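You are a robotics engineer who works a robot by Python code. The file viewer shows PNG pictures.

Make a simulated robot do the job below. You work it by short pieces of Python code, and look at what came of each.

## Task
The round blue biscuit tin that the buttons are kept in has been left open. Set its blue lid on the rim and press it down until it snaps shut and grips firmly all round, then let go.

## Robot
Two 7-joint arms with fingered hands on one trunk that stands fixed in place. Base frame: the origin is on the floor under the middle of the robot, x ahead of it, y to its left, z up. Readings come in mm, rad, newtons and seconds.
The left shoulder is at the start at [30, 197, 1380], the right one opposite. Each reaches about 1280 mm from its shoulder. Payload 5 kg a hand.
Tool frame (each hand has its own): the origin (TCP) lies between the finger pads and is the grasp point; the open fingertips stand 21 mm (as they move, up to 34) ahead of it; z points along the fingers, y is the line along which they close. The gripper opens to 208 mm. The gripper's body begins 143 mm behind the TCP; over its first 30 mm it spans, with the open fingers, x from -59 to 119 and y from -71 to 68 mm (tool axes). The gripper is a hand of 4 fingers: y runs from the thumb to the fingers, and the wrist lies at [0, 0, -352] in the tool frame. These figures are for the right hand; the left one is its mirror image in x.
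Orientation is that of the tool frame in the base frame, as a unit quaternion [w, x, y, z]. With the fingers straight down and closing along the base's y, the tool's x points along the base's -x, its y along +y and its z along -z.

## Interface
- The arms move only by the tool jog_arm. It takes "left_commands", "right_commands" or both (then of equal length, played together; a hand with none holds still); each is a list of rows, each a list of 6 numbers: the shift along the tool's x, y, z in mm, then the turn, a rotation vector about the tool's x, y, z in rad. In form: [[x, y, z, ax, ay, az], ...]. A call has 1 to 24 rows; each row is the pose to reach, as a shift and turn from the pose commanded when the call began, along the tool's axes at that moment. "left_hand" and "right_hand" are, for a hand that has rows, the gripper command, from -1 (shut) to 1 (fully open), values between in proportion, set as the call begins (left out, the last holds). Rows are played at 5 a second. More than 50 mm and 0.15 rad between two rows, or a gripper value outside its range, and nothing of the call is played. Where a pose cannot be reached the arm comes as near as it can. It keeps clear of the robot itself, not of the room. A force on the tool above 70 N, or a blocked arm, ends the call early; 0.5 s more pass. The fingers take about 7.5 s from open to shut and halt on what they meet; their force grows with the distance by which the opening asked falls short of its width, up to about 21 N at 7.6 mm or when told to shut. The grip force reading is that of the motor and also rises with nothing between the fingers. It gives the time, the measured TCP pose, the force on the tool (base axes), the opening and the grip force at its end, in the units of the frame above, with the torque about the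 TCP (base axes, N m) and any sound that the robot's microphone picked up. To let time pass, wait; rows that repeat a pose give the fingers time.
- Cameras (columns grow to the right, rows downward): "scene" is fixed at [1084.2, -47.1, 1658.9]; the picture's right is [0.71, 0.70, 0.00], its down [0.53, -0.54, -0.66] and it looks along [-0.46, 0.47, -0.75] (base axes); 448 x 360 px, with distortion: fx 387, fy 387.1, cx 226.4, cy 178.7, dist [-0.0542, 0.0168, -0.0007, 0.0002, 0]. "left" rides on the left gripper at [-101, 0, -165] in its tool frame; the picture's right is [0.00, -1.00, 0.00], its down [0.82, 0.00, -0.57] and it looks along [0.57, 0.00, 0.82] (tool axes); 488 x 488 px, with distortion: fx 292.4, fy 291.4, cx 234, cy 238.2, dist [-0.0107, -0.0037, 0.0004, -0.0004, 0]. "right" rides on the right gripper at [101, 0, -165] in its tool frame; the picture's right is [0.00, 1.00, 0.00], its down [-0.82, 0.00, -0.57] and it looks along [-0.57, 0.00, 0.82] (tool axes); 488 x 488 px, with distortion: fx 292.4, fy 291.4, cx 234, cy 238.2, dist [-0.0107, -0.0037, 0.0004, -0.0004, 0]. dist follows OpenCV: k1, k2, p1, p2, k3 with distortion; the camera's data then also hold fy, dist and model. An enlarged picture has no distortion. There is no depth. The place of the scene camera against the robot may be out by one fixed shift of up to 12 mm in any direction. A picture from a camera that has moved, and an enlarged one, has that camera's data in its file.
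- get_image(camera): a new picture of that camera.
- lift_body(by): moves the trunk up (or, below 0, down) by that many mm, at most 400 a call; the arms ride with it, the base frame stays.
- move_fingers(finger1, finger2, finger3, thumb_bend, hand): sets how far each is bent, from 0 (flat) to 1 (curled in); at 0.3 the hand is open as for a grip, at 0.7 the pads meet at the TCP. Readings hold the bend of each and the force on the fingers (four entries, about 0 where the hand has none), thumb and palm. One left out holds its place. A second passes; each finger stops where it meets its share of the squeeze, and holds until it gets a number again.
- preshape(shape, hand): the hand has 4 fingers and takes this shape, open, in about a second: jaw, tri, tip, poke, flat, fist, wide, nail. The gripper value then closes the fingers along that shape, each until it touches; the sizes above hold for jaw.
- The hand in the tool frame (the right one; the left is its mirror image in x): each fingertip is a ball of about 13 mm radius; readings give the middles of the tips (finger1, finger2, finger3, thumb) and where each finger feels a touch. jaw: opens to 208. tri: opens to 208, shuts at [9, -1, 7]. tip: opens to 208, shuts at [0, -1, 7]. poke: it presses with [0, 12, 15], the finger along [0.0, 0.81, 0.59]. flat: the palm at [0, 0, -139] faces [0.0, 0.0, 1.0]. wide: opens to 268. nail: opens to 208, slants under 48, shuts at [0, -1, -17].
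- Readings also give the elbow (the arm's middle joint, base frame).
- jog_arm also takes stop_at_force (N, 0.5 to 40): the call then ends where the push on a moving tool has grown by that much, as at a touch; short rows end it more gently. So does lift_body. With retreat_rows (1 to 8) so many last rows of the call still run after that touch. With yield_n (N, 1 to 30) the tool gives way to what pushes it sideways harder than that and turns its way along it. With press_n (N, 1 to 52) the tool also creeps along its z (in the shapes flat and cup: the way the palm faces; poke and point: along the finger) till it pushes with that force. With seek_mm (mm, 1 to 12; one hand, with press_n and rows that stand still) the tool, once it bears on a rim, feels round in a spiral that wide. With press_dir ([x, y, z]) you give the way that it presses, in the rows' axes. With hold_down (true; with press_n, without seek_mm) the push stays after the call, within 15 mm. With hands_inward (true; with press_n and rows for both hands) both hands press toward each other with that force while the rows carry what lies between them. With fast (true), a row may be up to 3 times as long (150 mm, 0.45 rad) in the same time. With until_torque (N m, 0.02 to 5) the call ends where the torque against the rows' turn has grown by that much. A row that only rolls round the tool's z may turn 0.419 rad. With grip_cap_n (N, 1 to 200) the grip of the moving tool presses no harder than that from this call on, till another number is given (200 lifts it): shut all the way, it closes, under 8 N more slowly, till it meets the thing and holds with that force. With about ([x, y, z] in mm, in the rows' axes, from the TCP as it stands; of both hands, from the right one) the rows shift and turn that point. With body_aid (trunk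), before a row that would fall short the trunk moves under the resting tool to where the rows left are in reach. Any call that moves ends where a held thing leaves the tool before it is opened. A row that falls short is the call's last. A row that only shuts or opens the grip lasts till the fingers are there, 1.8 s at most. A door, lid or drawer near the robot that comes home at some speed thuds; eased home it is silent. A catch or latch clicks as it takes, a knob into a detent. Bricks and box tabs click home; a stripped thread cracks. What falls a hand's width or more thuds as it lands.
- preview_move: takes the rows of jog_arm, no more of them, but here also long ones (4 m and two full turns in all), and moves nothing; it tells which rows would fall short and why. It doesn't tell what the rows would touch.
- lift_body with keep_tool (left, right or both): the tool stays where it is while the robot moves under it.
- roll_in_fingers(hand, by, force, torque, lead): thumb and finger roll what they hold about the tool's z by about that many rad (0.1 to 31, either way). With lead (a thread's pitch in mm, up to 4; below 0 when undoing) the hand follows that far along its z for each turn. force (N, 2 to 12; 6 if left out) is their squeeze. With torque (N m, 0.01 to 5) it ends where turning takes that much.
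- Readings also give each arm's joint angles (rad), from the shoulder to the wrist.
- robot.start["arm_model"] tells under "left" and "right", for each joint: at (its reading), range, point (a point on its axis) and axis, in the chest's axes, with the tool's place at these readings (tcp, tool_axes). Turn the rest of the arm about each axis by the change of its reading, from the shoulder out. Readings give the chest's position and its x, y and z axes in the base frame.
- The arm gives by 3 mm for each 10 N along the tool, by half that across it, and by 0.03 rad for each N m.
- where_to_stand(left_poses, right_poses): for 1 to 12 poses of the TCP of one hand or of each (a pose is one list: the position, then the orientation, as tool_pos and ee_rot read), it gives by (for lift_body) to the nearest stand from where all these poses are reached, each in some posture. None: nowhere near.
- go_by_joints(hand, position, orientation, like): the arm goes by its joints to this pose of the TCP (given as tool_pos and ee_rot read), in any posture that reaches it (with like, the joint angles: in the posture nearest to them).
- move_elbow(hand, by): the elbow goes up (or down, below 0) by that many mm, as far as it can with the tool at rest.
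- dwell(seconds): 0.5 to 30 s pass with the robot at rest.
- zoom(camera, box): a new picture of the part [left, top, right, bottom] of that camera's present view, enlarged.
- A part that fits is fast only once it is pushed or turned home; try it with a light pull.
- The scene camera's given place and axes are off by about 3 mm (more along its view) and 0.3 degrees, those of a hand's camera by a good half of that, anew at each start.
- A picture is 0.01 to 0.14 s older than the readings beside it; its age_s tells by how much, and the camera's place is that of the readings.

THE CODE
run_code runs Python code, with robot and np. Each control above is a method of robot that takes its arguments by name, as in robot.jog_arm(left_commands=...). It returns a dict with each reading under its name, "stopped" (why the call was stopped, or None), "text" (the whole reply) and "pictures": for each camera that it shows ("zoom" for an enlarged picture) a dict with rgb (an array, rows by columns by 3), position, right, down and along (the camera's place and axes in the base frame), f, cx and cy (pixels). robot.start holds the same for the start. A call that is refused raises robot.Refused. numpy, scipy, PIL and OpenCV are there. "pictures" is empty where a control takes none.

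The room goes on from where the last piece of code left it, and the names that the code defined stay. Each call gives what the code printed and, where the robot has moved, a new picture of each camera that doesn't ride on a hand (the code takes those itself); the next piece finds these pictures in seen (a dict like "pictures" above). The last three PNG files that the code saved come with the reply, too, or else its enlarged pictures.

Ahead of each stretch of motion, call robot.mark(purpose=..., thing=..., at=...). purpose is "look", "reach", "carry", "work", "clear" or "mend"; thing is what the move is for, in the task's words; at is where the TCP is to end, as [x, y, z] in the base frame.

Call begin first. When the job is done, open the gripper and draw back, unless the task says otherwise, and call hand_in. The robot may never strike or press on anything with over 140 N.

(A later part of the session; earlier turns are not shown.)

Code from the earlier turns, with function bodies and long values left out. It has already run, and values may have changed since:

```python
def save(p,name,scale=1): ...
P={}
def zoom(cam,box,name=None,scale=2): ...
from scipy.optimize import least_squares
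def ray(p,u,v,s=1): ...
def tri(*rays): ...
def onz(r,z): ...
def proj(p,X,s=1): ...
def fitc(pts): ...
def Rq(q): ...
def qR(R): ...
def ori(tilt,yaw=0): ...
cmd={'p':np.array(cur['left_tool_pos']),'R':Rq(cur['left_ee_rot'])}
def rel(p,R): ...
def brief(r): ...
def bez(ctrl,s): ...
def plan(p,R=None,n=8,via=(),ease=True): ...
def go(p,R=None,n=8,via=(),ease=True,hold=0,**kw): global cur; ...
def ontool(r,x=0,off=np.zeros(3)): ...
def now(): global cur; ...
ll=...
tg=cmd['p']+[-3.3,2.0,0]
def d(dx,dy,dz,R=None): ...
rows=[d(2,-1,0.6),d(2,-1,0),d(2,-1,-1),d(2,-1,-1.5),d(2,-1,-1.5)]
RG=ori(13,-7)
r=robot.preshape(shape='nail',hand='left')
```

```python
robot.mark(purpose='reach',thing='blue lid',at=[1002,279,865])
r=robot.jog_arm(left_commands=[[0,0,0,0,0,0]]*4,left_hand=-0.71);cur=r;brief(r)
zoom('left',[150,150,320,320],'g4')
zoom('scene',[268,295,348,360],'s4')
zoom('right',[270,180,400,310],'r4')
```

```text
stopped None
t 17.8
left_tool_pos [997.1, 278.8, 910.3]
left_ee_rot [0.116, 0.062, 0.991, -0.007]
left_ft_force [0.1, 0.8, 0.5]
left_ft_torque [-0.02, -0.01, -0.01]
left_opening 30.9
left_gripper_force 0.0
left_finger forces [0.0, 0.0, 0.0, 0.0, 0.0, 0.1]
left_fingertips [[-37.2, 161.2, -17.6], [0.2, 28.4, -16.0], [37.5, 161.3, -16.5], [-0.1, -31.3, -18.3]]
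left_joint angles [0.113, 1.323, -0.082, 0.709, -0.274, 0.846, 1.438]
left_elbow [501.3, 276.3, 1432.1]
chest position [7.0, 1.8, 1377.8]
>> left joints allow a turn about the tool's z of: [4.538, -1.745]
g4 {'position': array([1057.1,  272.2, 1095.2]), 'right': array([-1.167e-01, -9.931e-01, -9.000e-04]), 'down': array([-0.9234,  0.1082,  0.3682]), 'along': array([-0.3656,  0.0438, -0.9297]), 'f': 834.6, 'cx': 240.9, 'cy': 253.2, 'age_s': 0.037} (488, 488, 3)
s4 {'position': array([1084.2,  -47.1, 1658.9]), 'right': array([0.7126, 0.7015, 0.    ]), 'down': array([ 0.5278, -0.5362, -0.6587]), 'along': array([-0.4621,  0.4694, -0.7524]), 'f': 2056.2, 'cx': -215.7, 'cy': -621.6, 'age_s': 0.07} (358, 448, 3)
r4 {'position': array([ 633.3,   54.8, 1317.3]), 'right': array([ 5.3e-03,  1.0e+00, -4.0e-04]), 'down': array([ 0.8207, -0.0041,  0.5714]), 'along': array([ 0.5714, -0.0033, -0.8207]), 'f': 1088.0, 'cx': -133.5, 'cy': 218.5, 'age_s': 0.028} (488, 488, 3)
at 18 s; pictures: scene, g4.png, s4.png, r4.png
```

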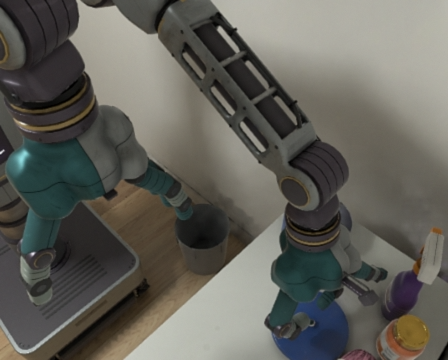

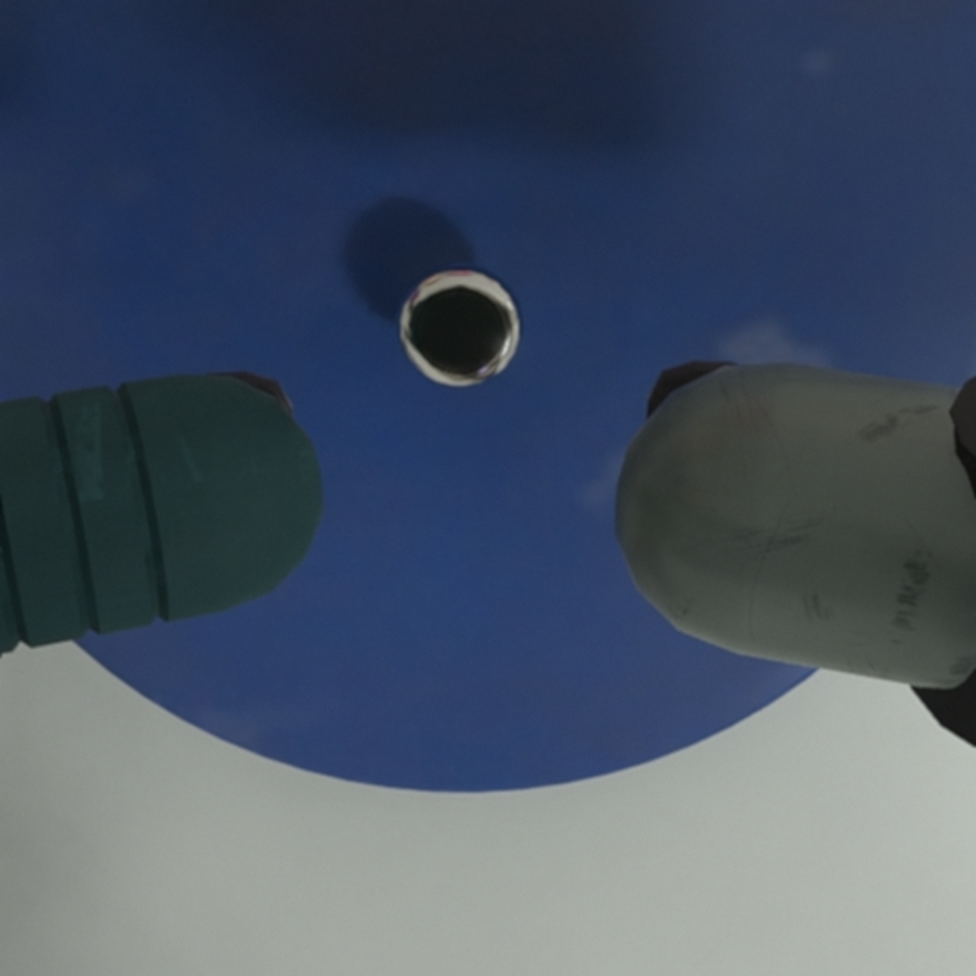

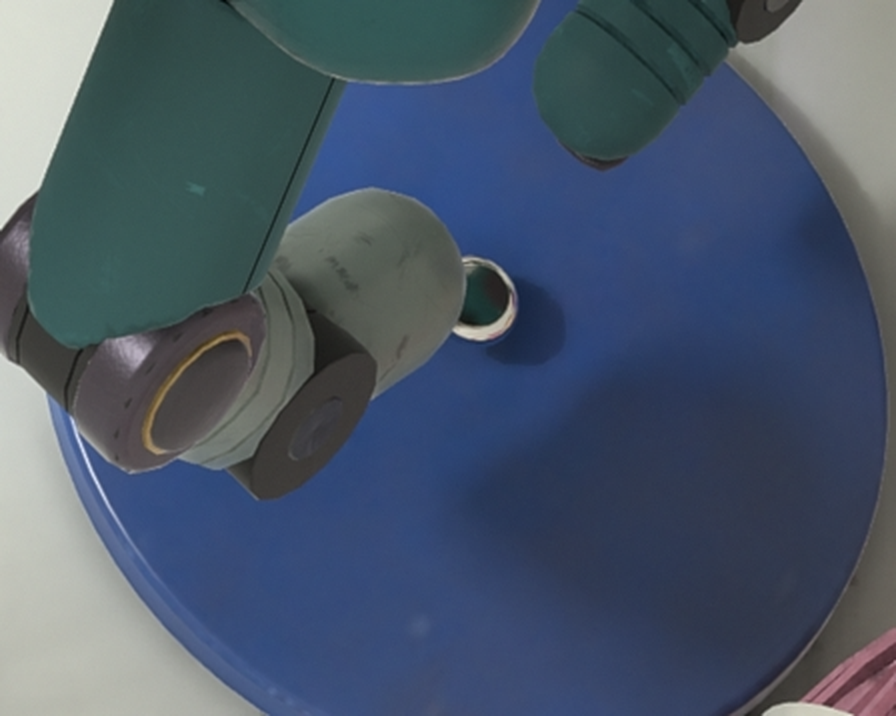

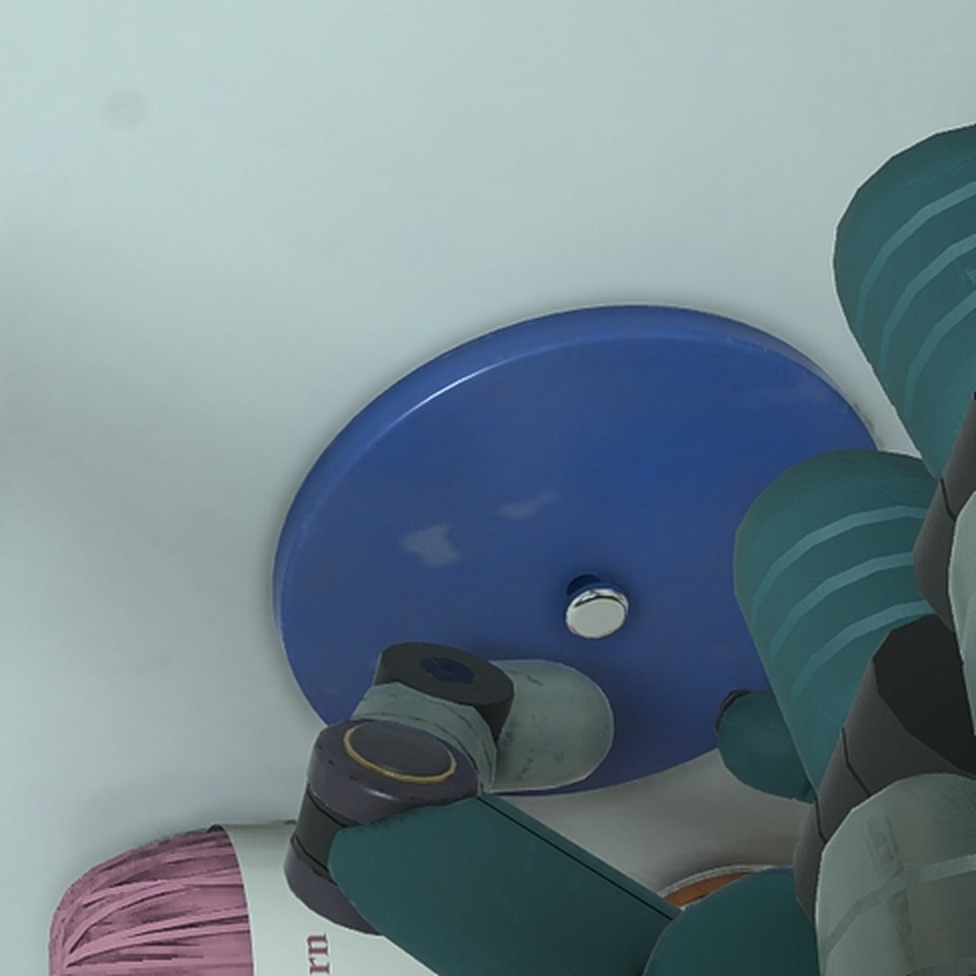

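```python
Rt=Rq(cur['left_ee_rot']);pt=np.array(cur['left_tool_pos'])
for z in [872,875]: print('knob',onz(ray(P['g4'],460,326,2),z).round(1))
for n,q,z in [('finger front',(324,497),-16),('thumb front',(615,510),-18.3)]:
    t=ontool(ray(P['g4'],*q,2)); print(n,t,(pt+Rt.apply(t)).round(1), onz(ray(P['g4'],*q,2),pt[2]+1-z*0.974).round(1))
for x in [-4,-6,-8]:
    print(x,'f nail corner',ontool(ray(P['g4'],277,381,2),x),'t nail corner',ontool(ray(P['g4'],662,372,2),x))
for z in [872,875]: print('scene knob',onz(ray(P['s4'],473,301,2),z).round(1),'before',onz(ray(P['lid_s'],441,386,2),z).round(1))
for z in [872,875]: print('right knob',onz(ray(P['r4'],596,612,2),z).round(1),'before',onz(ray(P['lid_r'],514,548,2),z).round(1))
print('thumb r',ontool(ray(P['r4'],545,722,2)),'thumb s',ontool(ray(P['s4'],383,276,2)),'finger s',ontool(ray(P['s4'],605,85,2)))
```

```text
knob [996.3 282.6 872. ]
knob [997.2 282.5 875. ]
finger front [  0.   17.5 -19.3] [994.9 296.7 929.1] [994.  297.  926.9]
thumb front [  0.  -13.5 -21.3] [990.5 266.  931. ] [989.8 266.  929.1]
-4 f nail corner [-4.  24.  -1.9] t nail corner [ -4.  -20.1   0.8]
-6 f nail corner [-6.  23.6 -5.2] t nail corner [ -6.  -19.7  -2.6]
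-8 f nail corner [-8.  23.1 -8.6] t nail corner [ -8.  -19.2  -6. ]
scene knob [999.7 285.3 872. ] before [999.5 282.1 872. ]
scene knob [1000.   284.1  875. ] before [999.8 280.9 875. ]
right knob [1000.6  280.5  872. ] before [1000.1  277.2  872. ]
right knob [998.1 278.9 875. ] before [997.6 275.7 875. ]
thumb r [  0.  -31.8 -17.4] thumb s [  0.  -23.5 -13.7] finger s [  0.   34.9 -12.5]
at 18 s; pictures: none, as the robot has not moved
```

```python
cmd['p']=np.array([997.1,278.8,910.3])
rows=[d(1.5,0.3,-8)]+[d(3,0.5,-z) for z in [18,28,36,40,42,43.5,45,46.5,48,49.5,51,52.5]]
robot.mark(purpose='reach',thing='blue lid',at=[1000,279,864])
r=robot.jog_arm(left_commands=rows,stop_at_force=2.5);cur=r;brief(r);print(r.get('left_touch'))
zoom('left',[180,180,290,290],'g5')
zoom('scene',[268,295,348,360],'s5')
zoom('right',[320,230,385,295],'r5')
```

```text
stopped stopped in row 12 (left hand): the force on the tool changed by as much as was asked; the commanded pose now lies on the row's line, as far along as the tool got
t 21.4
left_tool_pos [999.9, 280.3, 862.9]
left_ee_rot [0.114, 0.061, 0.992, -0.005]
left_ft_force [0.2, 0.0, 0.7]
left_ft_torque [0.04, 0.03, 0.01]
left_opening 31.0
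left_gripper_force 0.0
left_finger forces [0.0, 0.7, 0.0, 0.0, 0.2, 0.0]
left_fingertips [[-37.2, 161.2, -17.6], [0.2, 28.4, -16.0], [37.5, 161.3, -16.5], [-0.1, -31.3, -18.3]]
left_joint angles [0.136, 1.424, -0.08, 0.595, -0.265, 0.857, 1.415]
left_elbow [504.4, 271.7, 1381.1]
chest position [7.0, 1.8, 1377.8]
>> left joints allow a turn about the tool's z of: [4.538, -1.745]
>> stopped in row 12 (left hand): the force on the tool changed by as much as was asked; the commanded pose now lies on the row's line, as far along as the tool got
[None, [7.6, 19.1, -3.0], None, None]
g5 {'position': array([1061.1,  273.4, 1046.2]), 'right': array([-1.197e-01, -9.928e-01,  3.000e-04]), 'down': array([-0.9229,  0.1114,  0.3685]), 'along': array([-0.3659,  0.0439, -0.9296]), 'f': 1290.6, 'cx': 239.3, 'cy': 258.2, 'age_s': 0.037} (488, 488, 3)
s5 {'position': array([1084.2,  -47.1, 1658.9]), 'right': array([0.7126, 0.7015, 0.    ]), 'down': array([ 0.5278, -0.5362, -0.6587]), 'along': array([-0.4621,  0.4694, -0.7524]), 'f': 2056.2, 'cx': -215.7, 'cy': -621.6, 'age_s': 0.103} (358, 448, 3)
r5 {'position': array([ 633.2,   54.8, 1317.2]), 'right': array([ 5.3e-03,  1.0e+00, -4.0e-04]), 'down': array([ 0.8207, -0.0041,  0.5713]), 'along': array([ 0.5713, -0.0034, -0.8207]), 'f': 2178.7, 'cx': -641.6, 'cy': 61.5, 'age_s': 0.028} (488, 488, 3)
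at 21 s; pictures: scene, g5.png, s5.png, r5.png
```

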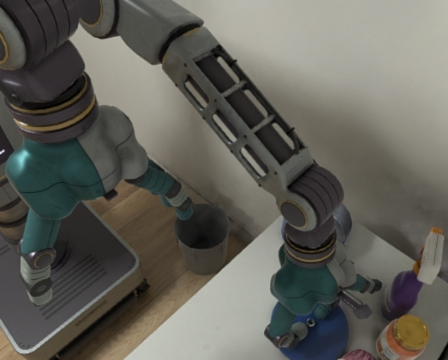

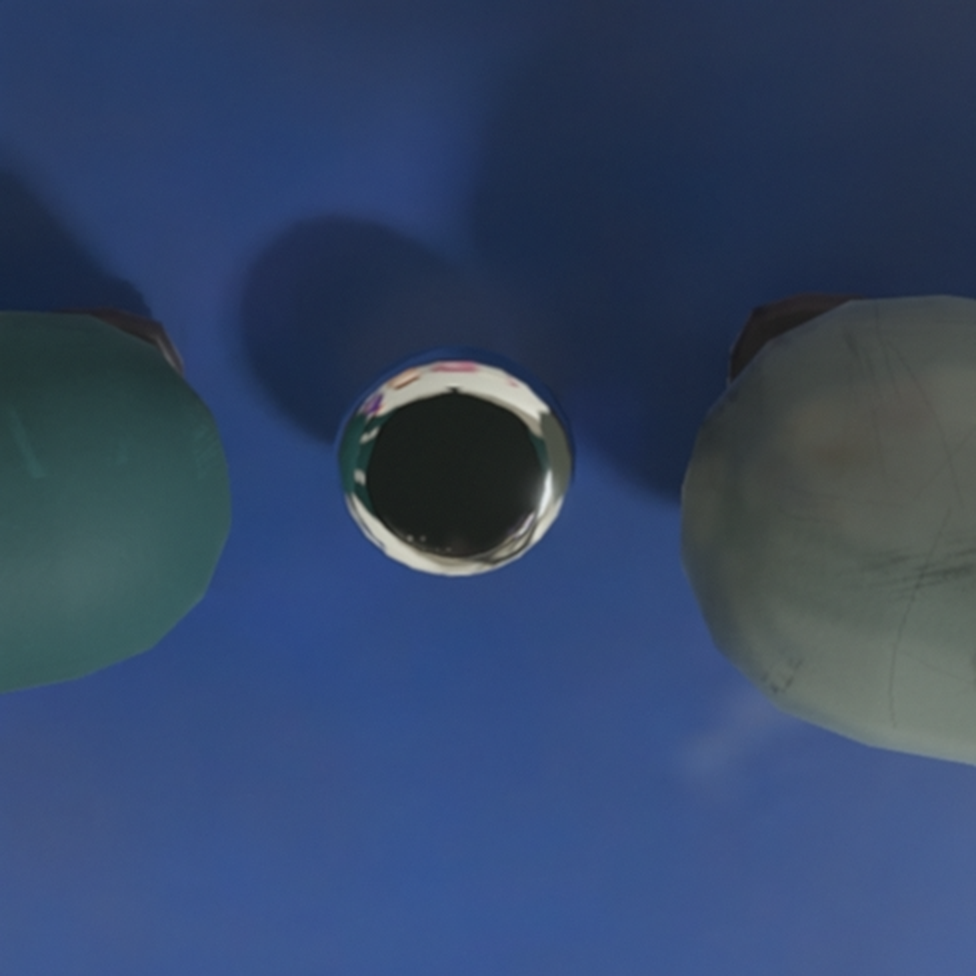

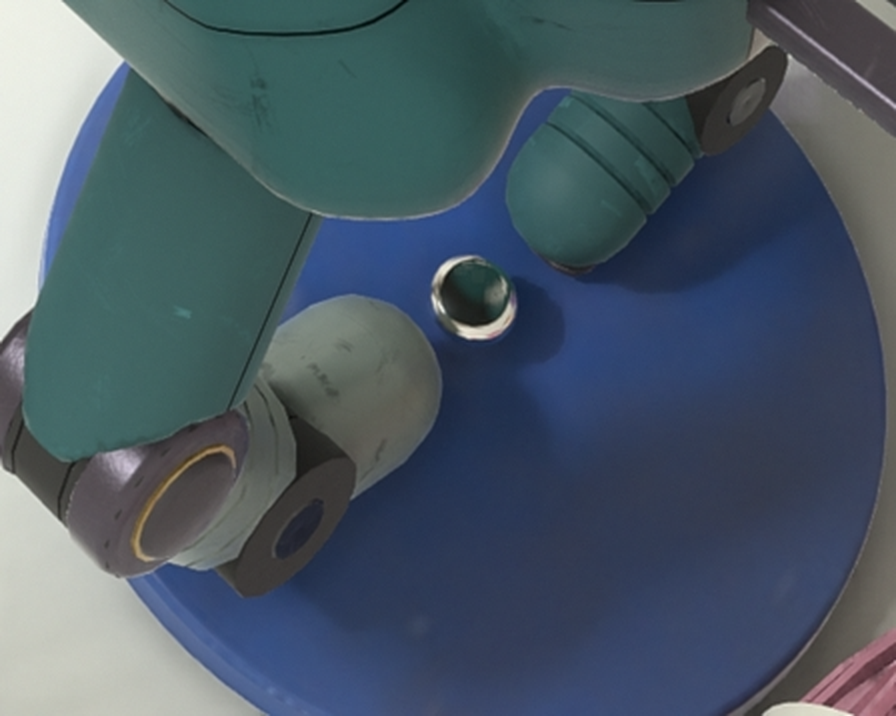

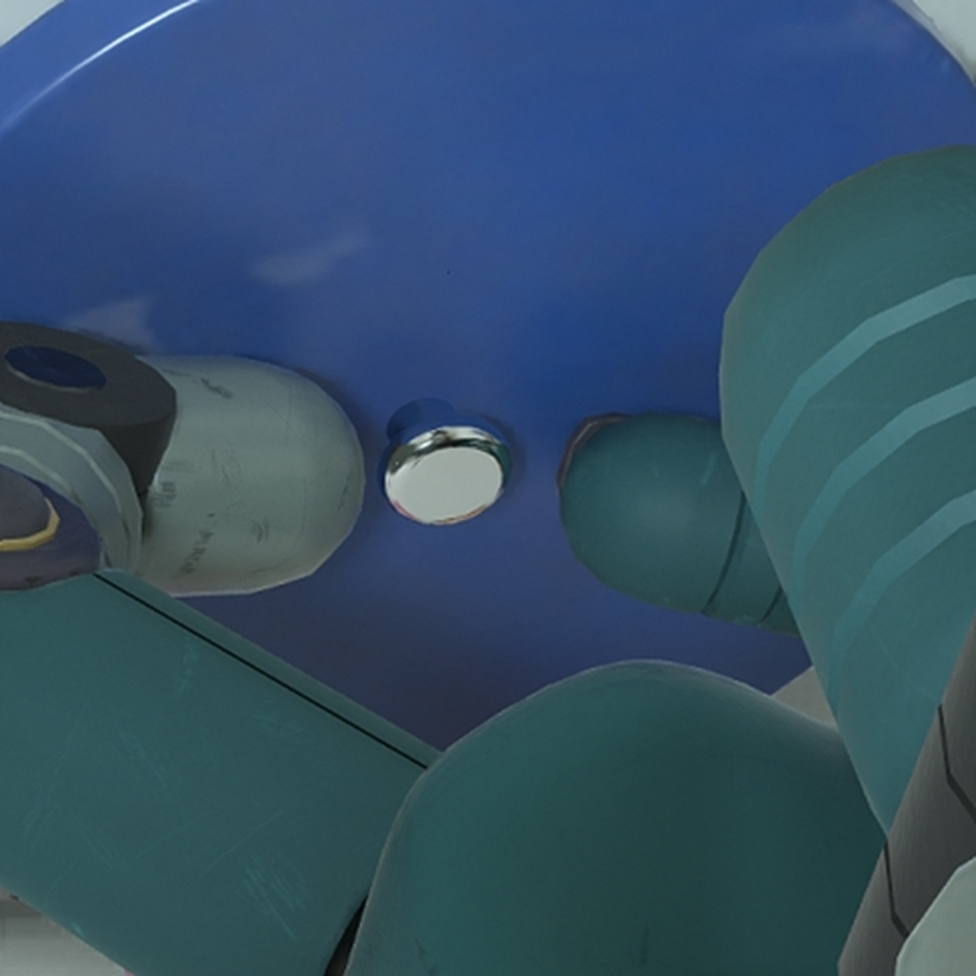

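```python
cmd['p']=np.array([1000.1,279.6,862.0])
down=[float(x) for x in cmd['R'].inv().apply([0,0,-1])]
robot.mark(purpose='reach',thing='blue lid',at=[1001,280,861])
r=robot.jog_arm(left_commands=[d(1,0,0)]*7,left_hand=-1,grip_cap_n=5,press_n=3,press_dir=down);cur=r;brief(r);print(r.get('left_touch'))
zoom('left',[180,180,290,290],'g6')
zoom('right',[320,230,385,295],'r6')
```

```text
stopped None
t 23.3
left_tool_pos [1001.6, 279.6, 862.1]
left_ee_rot [0.114, 0.06, 0.992, -0.006]
left_ft_force [1.6, 0.3, 1.8]
left_ft_torque [0.04, 0.03, -0.01]
left_opening 13.4
left_gripper_force 4.7
left_finger forces [0.0, 3.1, 0.4, 0.0, 3.8, 0.0]
left_fingertips [[-36.3, 149.7, -6.4], [-0.3, 18.7, -16.2], [36.9, 150.9, -7.8], [0.3, -20.2, -19.2]]
left_joint angles [0.138, 1.435, -0.079, 0.576, -0.264, 0.866, 1.414]
left_elbow [505.4, 271.2, 1378.0]
chest position [6.9, 1.8, 1377.8]
>> left joints allow a turn about the tool's z of: [4.538, -1.745]
[None, [1.6, 8.5, -12.1], [40.0, 151.1, 3.6], [3.6, -7.7, -9.1]]
g6 {'position': array([1062.4,  272.7, 1045.9]), 'right': array([-0.1176, -0.993 ,  0.0011]), 'down': array([-0.9225,  0.1096,  0.3701]), 'along': array([-0.3677,  0.0425, -0.929 ]), 'f': 1290.6, 'cx': 239.3, 'cy': 258.2, 'age_s': 0.05} (488, 488, 3)
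r6 {'position': array([ 633.1,   54.9, 1317.3]), 'right': array([ 5.2e-03,  1.0e+00, -5.0e-04]), 'down': array([ 0.8206, -0.004 ,  0.5715]), 'along': array([ 0.5715, -0.0033, -0.8206]), 'f': 2178.7, 'cx': -641.6, 'cy': 61.5, 'age_s': 0.041} (488, 488, 3)
at 23 s; pictures: scene, g6.png, r6.png
```

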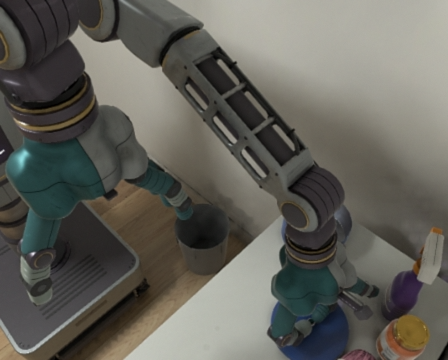

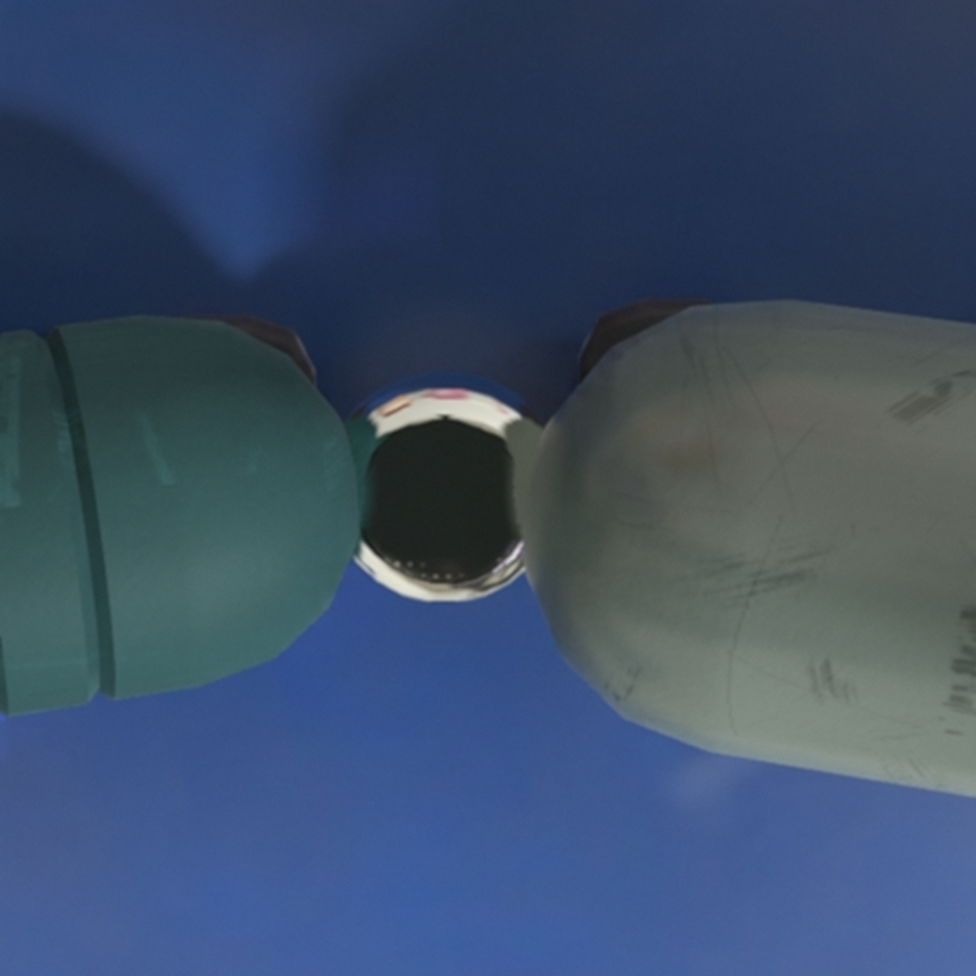

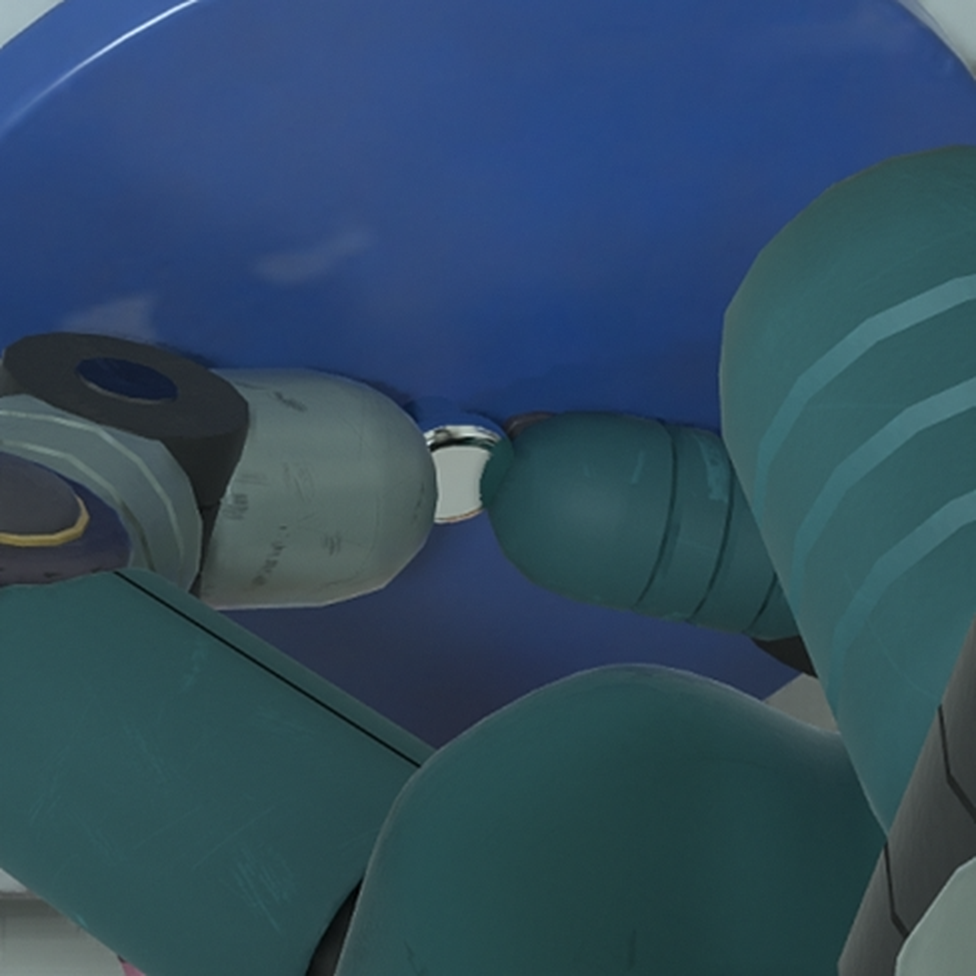

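```python
cmd['p']=np.array([1001.3,279.6,861.7])
robot.mark(purpose='carry',thing='blue lid',at=[870,476,922])
r=robot.jog_arm(left_commands=[d(0,0,4),d(0,0,11),d(0,0,18)]);cur=r;brief(r);print(r.get('left_touch'))
if not r['stopped']: cmd['p']=cmd['p']+[0,0,18]
zoom('left',[180,180,290,290],'g7')
zoom('right',[290,205,400,315],'r7')
P['l7']=robot.get_image(camera='left')['pictures']['left'];save(P['l7'],'l7.png',2)
```

```text
stopped None
t 25.3
left_tool_pos [1001.4, 279.2, 879.4]
left_ee_rot [0.115, 0.06, 0.991, -0.006]
left_ft_force [0.2, 0.4, -0.3]
left_ft_torque [-0.01, -0.06, -0.02]
left_opening 6.4
left_gripper_force 5.4
left_finger forces [0.0, 3.3, 0.0, 0.0, 3.2, 0.1]
left_fingertips [[-37.4, 131.7, 2.0], [0.5, 15.9, -15.7], [37.0, 132.4, 2.7], [-0.9, -17.9, -18.3]]
left_joint angles [0.127, 1.395, -0.084, 0.625, -0.262, 0.859, 1.422]
left_elbow [504.4, 271.7, 1397.6]
chest position [7.1, 1.8, 1377.8]
>> left joints allow a turn about the tool's z of: [4.538, -1.745]
[None, [3.3, 8.2, -5.3], None, [3.2, -8.0, -4.0]]
g7 {'position': array([1062.3,  271.2, 1064.3]), 'right': array([-0.1171, -0.9931,  0.0021]), 'down': array([-0.9222,  0.1095,  0.3708]), 'along': array([-0.3684,  0.0415, -0.9287]), 'f': 1290.6, 'cx': 239.3, 'cy': 258.2, 'age_s': 0.03} (488, 488, 3)
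r7 {'position': array([ 633.2,   54.9, 1317.3]), 'right': array([ 5.2e-03,  1.0e+00, -4.0e-04]), 'down': array([ 0.8207, -0.0041,  0.5713]), 'along': array([ 0.5713, -0.0033, -0.8207]), 'f': 1286.6, 'cx': -246.6, 'cy': 147.4, 'age_s': 0.021} (488, 488, 3)
at 25 s; pictures: scene, g7.png, r7.png, l7.png
```

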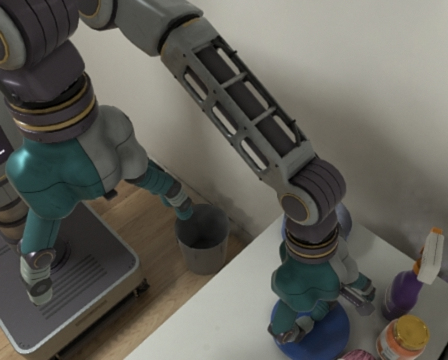

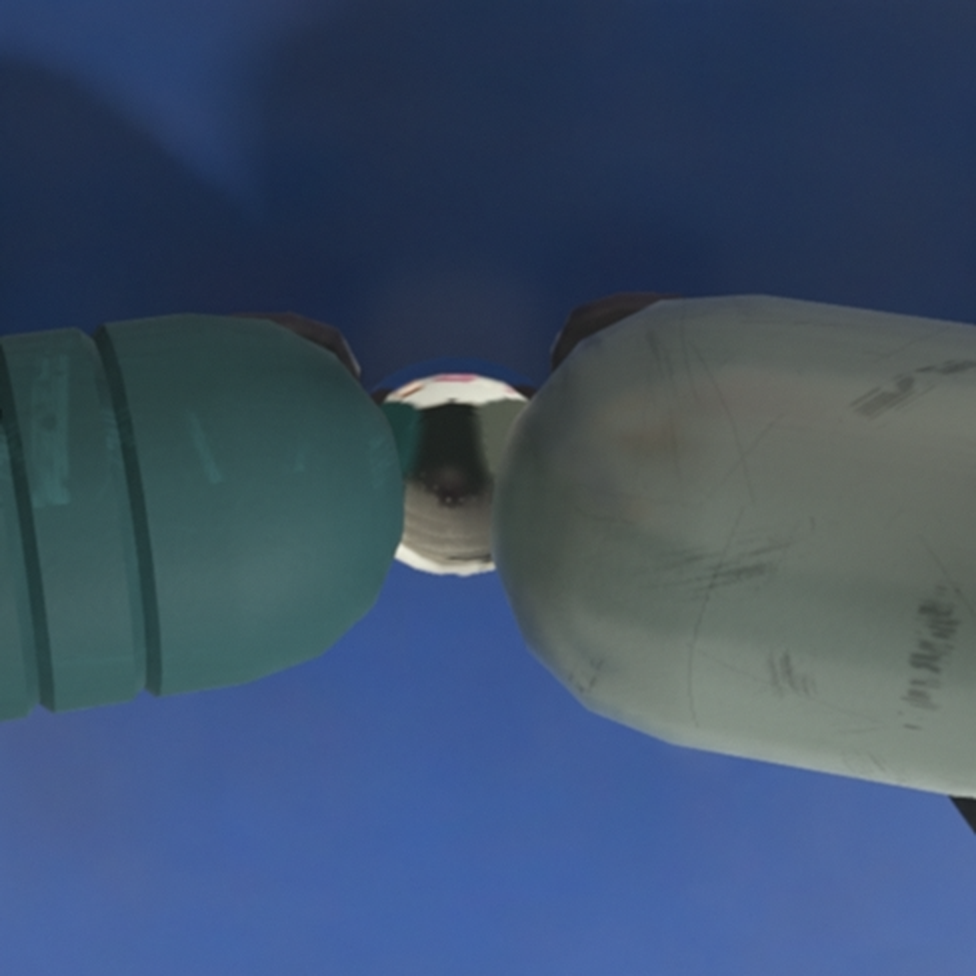

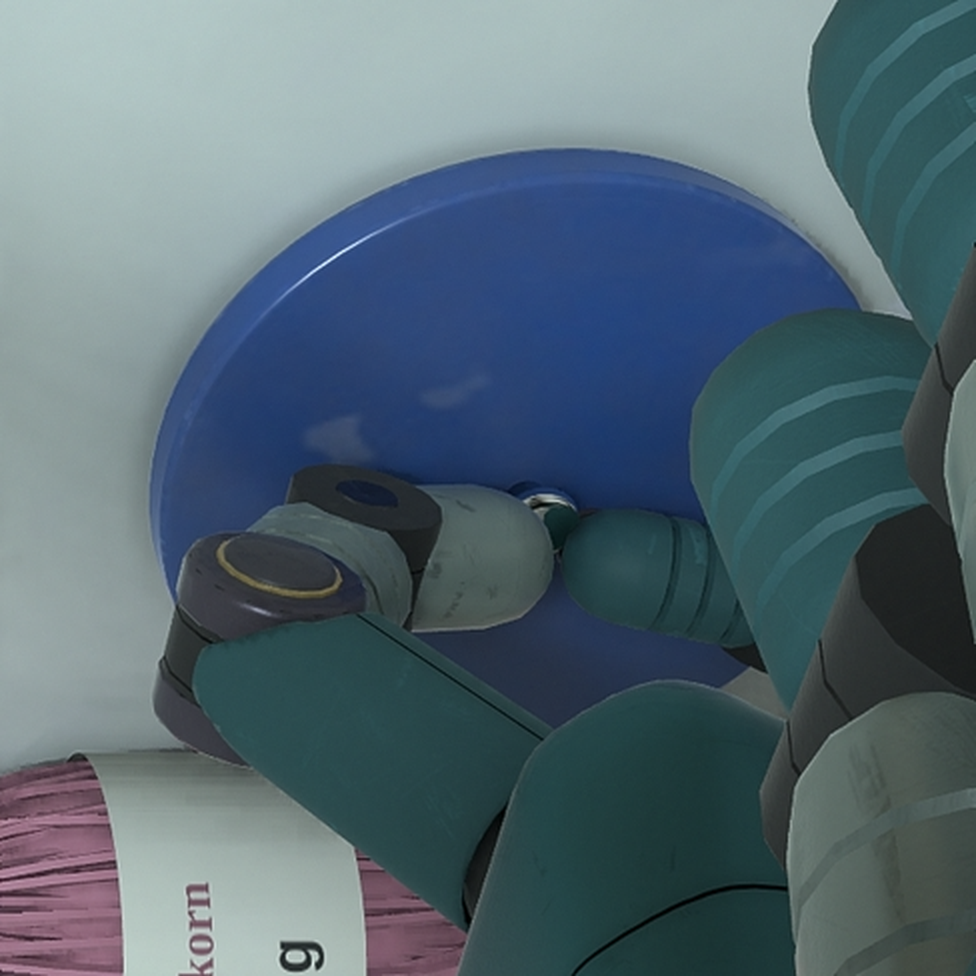

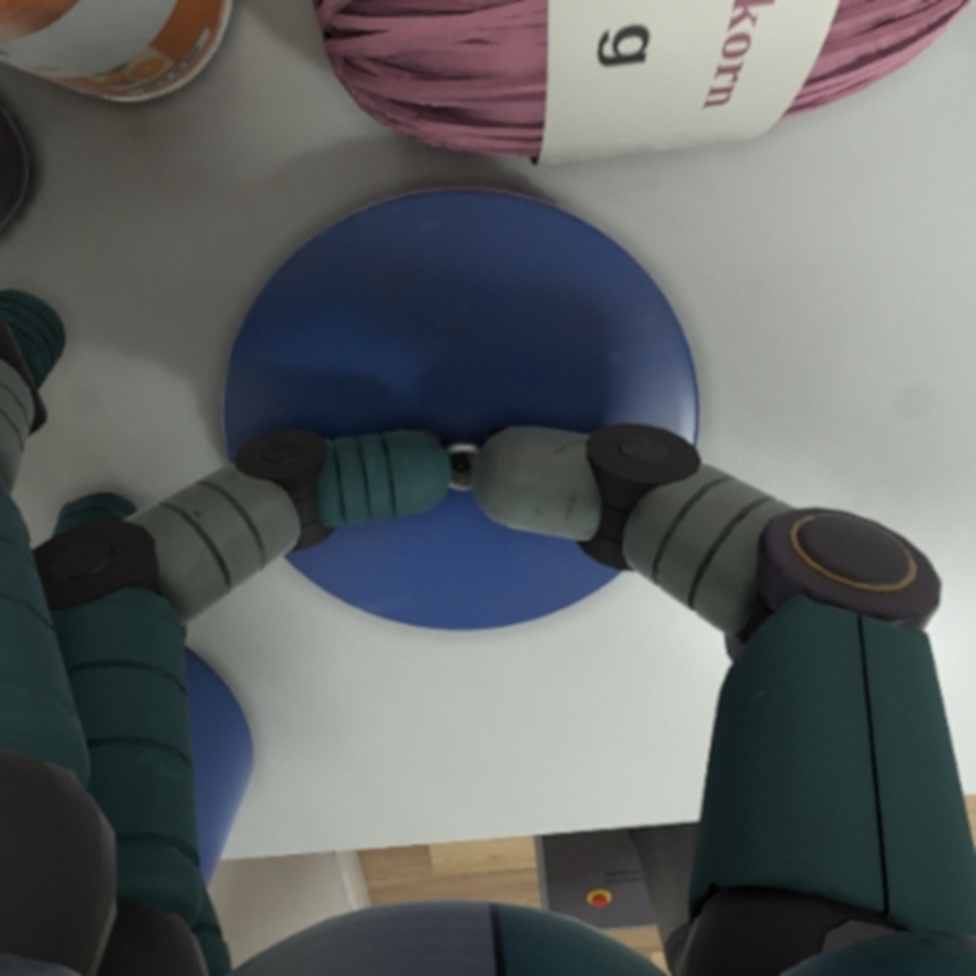

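```python
def edgepts(p,guess,s=2,w=6):
    # refine points along the normal by blueness gradient
    from scipy.ndimage import map_coordinates
    im=p['rgb'].astype(float);B=(im[...,2]-im[...,0])
    g=(np.array(guess,float)+0.5)/s-0.5;c=g.mean(0);out=[]
    for i,q in enumerate(g):
        n=q-c;n/=np.linalg.norm(n)
        t=np.linspace(-w,w,49);v=map_coordinates(B,[q[1]+t*n[1],q[0]+t*n[0]],order=1)
        m=(v[:8].mean()+v[-8:].mean())/2
        k=np.argmax(v<m);tt=t[k-1]+(t[k]-t[k-1])*(v[k-1]-m)/(v[k-1]-v[k]+1e-9)
        out.append((q+tt*n+0.5)*s-0.5)
    return out
def fit3(obs,x0,rad):
    def f(x):
        n=np.array([x[3],x[4],1.]);n/=np.linalg.norm(n);res=[]
        for (o,dd),h in obs:
            c=x[:3]+n*h
            X=o+dd*((c-o)@n)/(dd@n);res.append(np.linalg.norm(X-c)-rad)
        return res
    s=least_squares(f,[*x0,0,0]);return s.x[:3].round(1),np.degrees(np.arctan(s.x[3:])).round(1),round(float(np.sqrt(np.mean(s.fun**2))),2)
l7=[(226,440),(228,360),(260,285),(320,228),(390,197),(460,188),(530,197),(600,228),(660,286),(692,360),(698,430),(610,582),(540,618),(460,630),(380,617),(305,577)]
o7=[(ray(P['l7'],*q,2),0) for q in edgepts(P['l7'],l7,w=4)]
print('left only',fit3(o7,[998,280,870],80.3))
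print('l2 on table',fit3([(ray(P['l2'],*q,2),0) for q in edgepts(P['l2'],ll,w=4)],[998,280,870],80.3))
rb=[(151,470),(180,365),(240,285),(330,217),(440,167),(570,148),(680,163),(770,205)]
print([onz(ray(P['r7'],*q,2),846).round(1) for q in rb], fitc([onz(ray(P['r7'],*q,2),846) for q in rb]))
zoom('scene',[260,280,360,360],'s7')
```

```text
left only (array([997.5, 280.7, 875.4]), array([-5.7,  0.2]), 0.09)
l2 on table (array([996.4, 279.7, 862.7]), array([-0.8,  0.7]), 0.11)
[array([1011.9,  203.5,  846. ]), array([981.3, 205.9, 846. ]), array([959.3, 216.1, 846. ]), array([941.3, 232.9, 846. ]), array([928.6, 254.3, 846. ]), array([923.9, 281.2, 846. ]), array([927.8, 305.8, 846. ]), array([938.7, 328.1, 846. ])] (array([1002.9,  282. ,   79. ]), 0.17)
s7 {'position': array([1084.2,  -47.1, 1658.9]), 'right': array([0.7126, 0.7015, 0.    ]), 'down': array([ 0.5278, -0.5362, -0.6587]), 'along': array([-0.4621,  0.4694, -0.7524]), 'f': 1673.8, 'cx': -143.2, 'cy': -440.1, 'age_s': 0.063} (358, 448, 3)
at 25 s; pictures: s7.png
```

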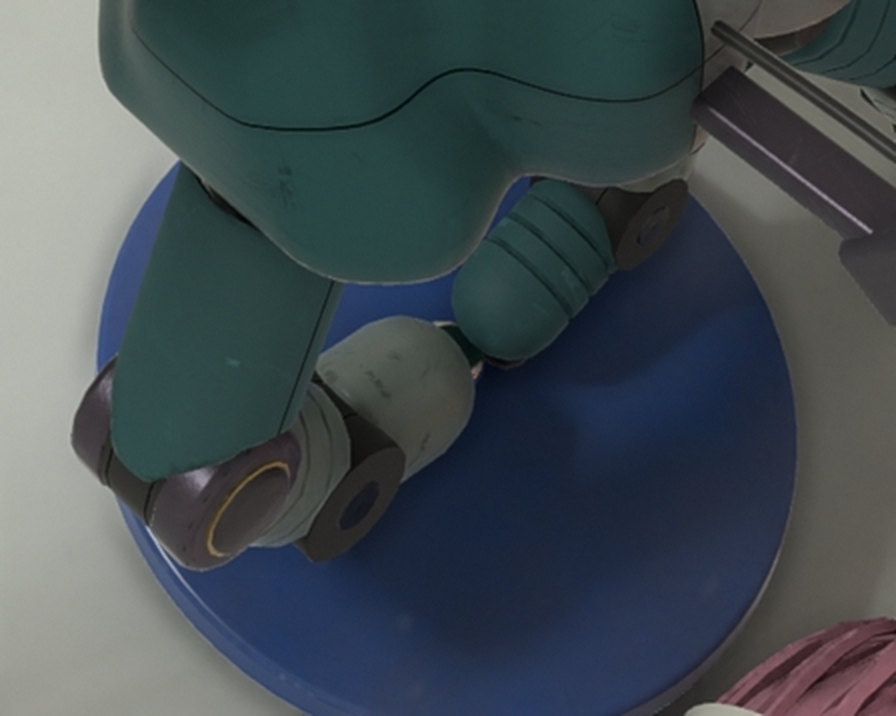

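```python
import time
time.sleep(1.5)
zoom('left',[180,180,290,290],'g7b')
P['l7b']=robot.get_image(camera='left')['pictures']['left']
print('left only',fit3([(ray(P['l7b'],*q,2),0) for q in edgepts(P['l7b'],l7,w=4)],[998,280,870],80.3))
s7=[(97,350),(115,260),(160,185),(720,230),(770,320),(796,440),(780,560),(730,645)]
s5=[(42,250),(65,160),(110,85),(800,150),(860,260),(885,400),(865,540),(820,620)]
print('scene on table',fit3([(ray(P['s5'],*q,2),0) for q in edgepts(P['s5'],s5,w=4)],[998,280,870],80.3))
print('scene now',fit3([(ray(P['s7'],*q,2),0) for q in edgepts(P['s7'],s7,w=4)],[998,280,870],80.3))
zoom('right',[310,210,370,250],'r7b')
```

```text
g7b {'position': array([1062.3,  271.2, 1064.3]), 'right': array([-0.1171, -0.9931,  0.0021]), 'down': array([-0.9222,  0.1095,  0.3708]), 'along': array([-0.3684,  0.0415, -0.9287]), 'f': 1290.6, 'cx': 239.3, 'cy': 258.2, 'age_s': 0.03} (488, 488, 3)
left only (array([997.5, 280.6, 875.3]), array([-5.6,  0.1]), 0.09)
scene on table (array([999.4, 283.8, 862. ]), array([-1.4, -0.5]), 0.06)
scene now (array([999.3, 282. , 873.5]), array([-4.6, -1.5]), 0.03)
r7b {'position': array([ 633.2,   54.9, 1317.3]), 'right': array([ 5.2e-03,  1.0e+00, -4.0e-04]), 'down': array([ 0.8207, -0.0041,  0.5713]), 'along': array([ 0.5713, -0.0033, -0.8207]), 'f': 2365.5, 'cx': -615.6, 'cy': 311.2, 'age_s': 0.021} (488, 488, 3)
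at 25 s; pictures: g7b.png, r7b.png
```

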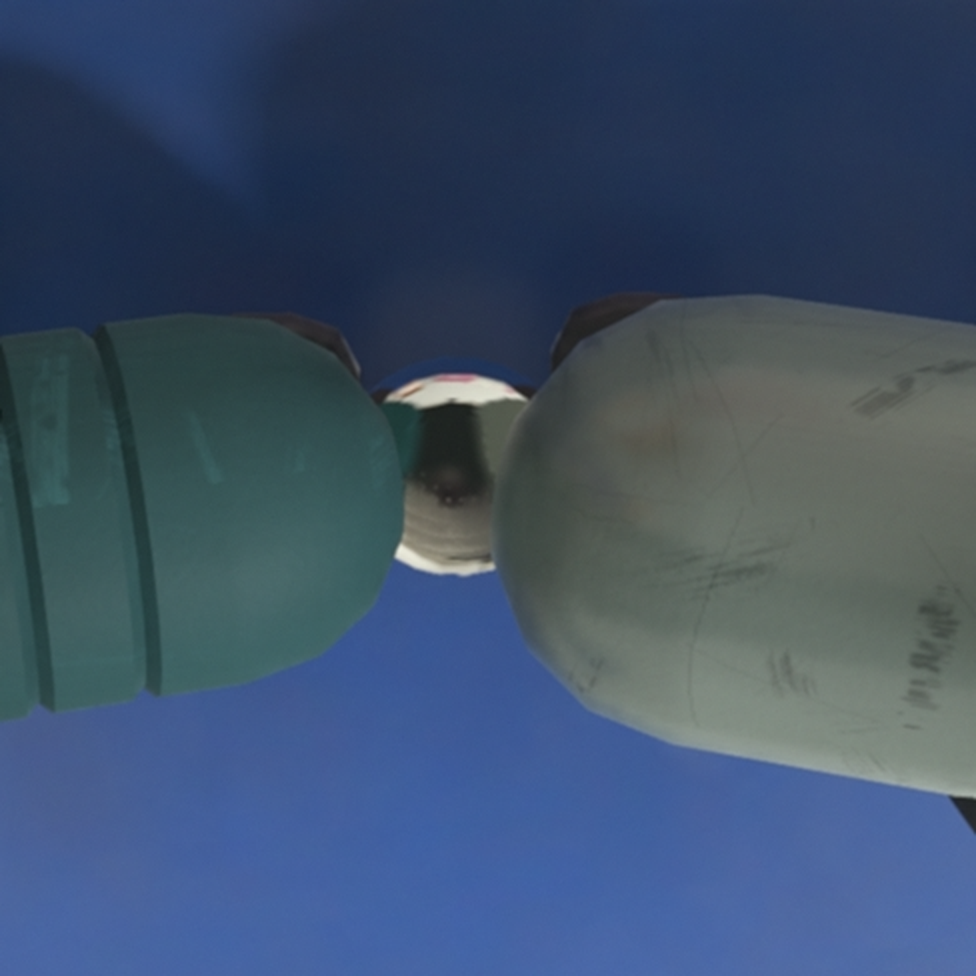

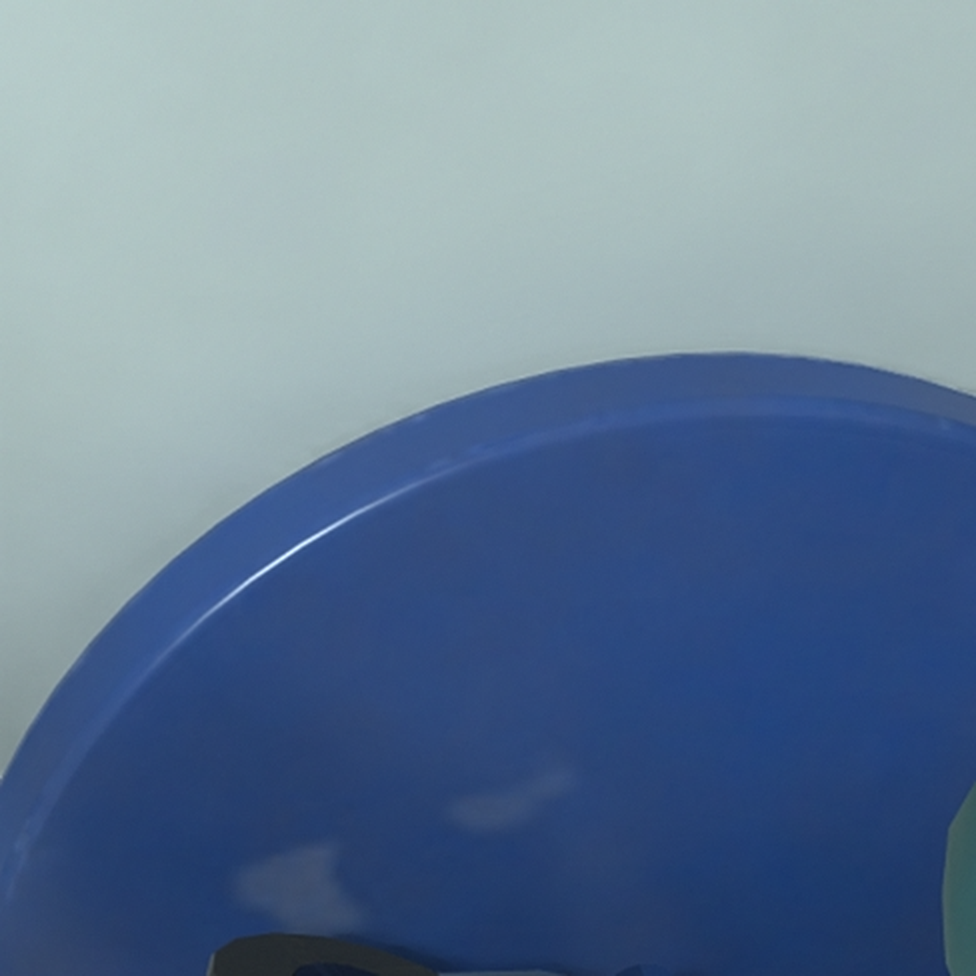

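```python
RC=ori(9,-7)
via=[[1001,279,975],[1005,275,990],[890,440,972]]
rows,_,_=plan([869.1,476.7,958],RC,18,via=via)
for q in rows: print((cmd['p']+cmd['R'].apply(q[:3])).round())
pv=robot.preview_move(left_commands=rows)['text'];print(pv)
if pv.startswith('every'):
    robot.mark(purpose='carry',thing='blue lid',at=[869,477,925])
    r=go([869.1,476.7,958],RC,18,via=via);print(r.get('left_touch'))
    P['l8']=robot.get_image(camera='left')['pictures']['left'];save(P['l8'],'l8.png',2)
    zoom('left',[180,180,290,290],'g8')
    zoom('scene',[266,184,366,264],'s8')
```

```text
[1001.  280.  886.]
[1001.  280.  896.]
[1001.  280.  909.]
[1000.  281.  925.]
[998. 285. 943.]
[991. 295. 959.]
[979. 311. 968.]
[967. 330. 973.]
[953. 350. 974.]
[940. 369. 974.]
[927. 389. 973.]
[914. 407. 971.]
[903. 424. 969.]
[893. 439. 967.]
[884. 452. 964.]
[878. 463. 962.]
[872. 471. 960.]
[869. 477. 958.]
every row is in reach
left fingertips at the last pose, as now bent (base frame): [[921.0, 603.0, 962.0], [868.0, 492.0, 974.0], [849.0, 611.0, 951.0], [863.0, 458.0, 976.0]]
stopped None
t 29.9
left_tool_pos [869.2, 475.9, 957.6]
left_ee_rot [0.078, 0.058, 0.995, -0.005]
left_ft_force [-0.8, 0.5, -0.8]
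left_ft_torque [-0.03, 0.0, 0.02]
left_opening 6.3
left_gripper_force 5.0
left_finger forces [0.1, 3.2, 0.0, 0.0, 3.4, 0.0]
left_fingertips [[-37.4, 131.7, 2.0], [0.5, 15.9, -15.7], [37.0, 132.4, 2.7], [-0.9, -17.9, -18.3]]
left_joint angles [0.319, 1.007, -0.075, 1.096, -0.265, 0.791, 1.239]
left_elbow [435.1, 401.3, 1540.1]
chest position [6.5, 3.0, 1378.8]
>> left joints allow a turn about the tool's z of: [4.538, -2.269]
[None, [3.0, 6.7, -5.1], None, [3.0, -6.7, -5.3]]
g8 {'position': array([ 939.9,  466.9, 1135.7]), 'right': array([-0.1109, -0.9939,  0.0038]), 'down': array([-0.8927,  0.1013,  0.4391]), 'along': array([-0.4368,  0.0453, -0.8984]), 'f': 1290.6, 'cx': 239.3, 'cy': 258.2, 'age_s': 0.038} (488, 488, 3)
s8 {'position': array([1084.2,  -47.1, 1658.9]), 'right': array([0.7126, 0.7015, 0.    ]), 'down': array([ 0.5278, -0.5362, -0.6587]), 'along': array([-0.4621,  0.4694, -0.7524]), 'f': 1711.4, 'cx': -175.5, 'cy': -23.1, 'age_s': 0.104} (358, 448, 3)
at 30 s; pictures: scene, l8.png, g8.png, s8.png
```

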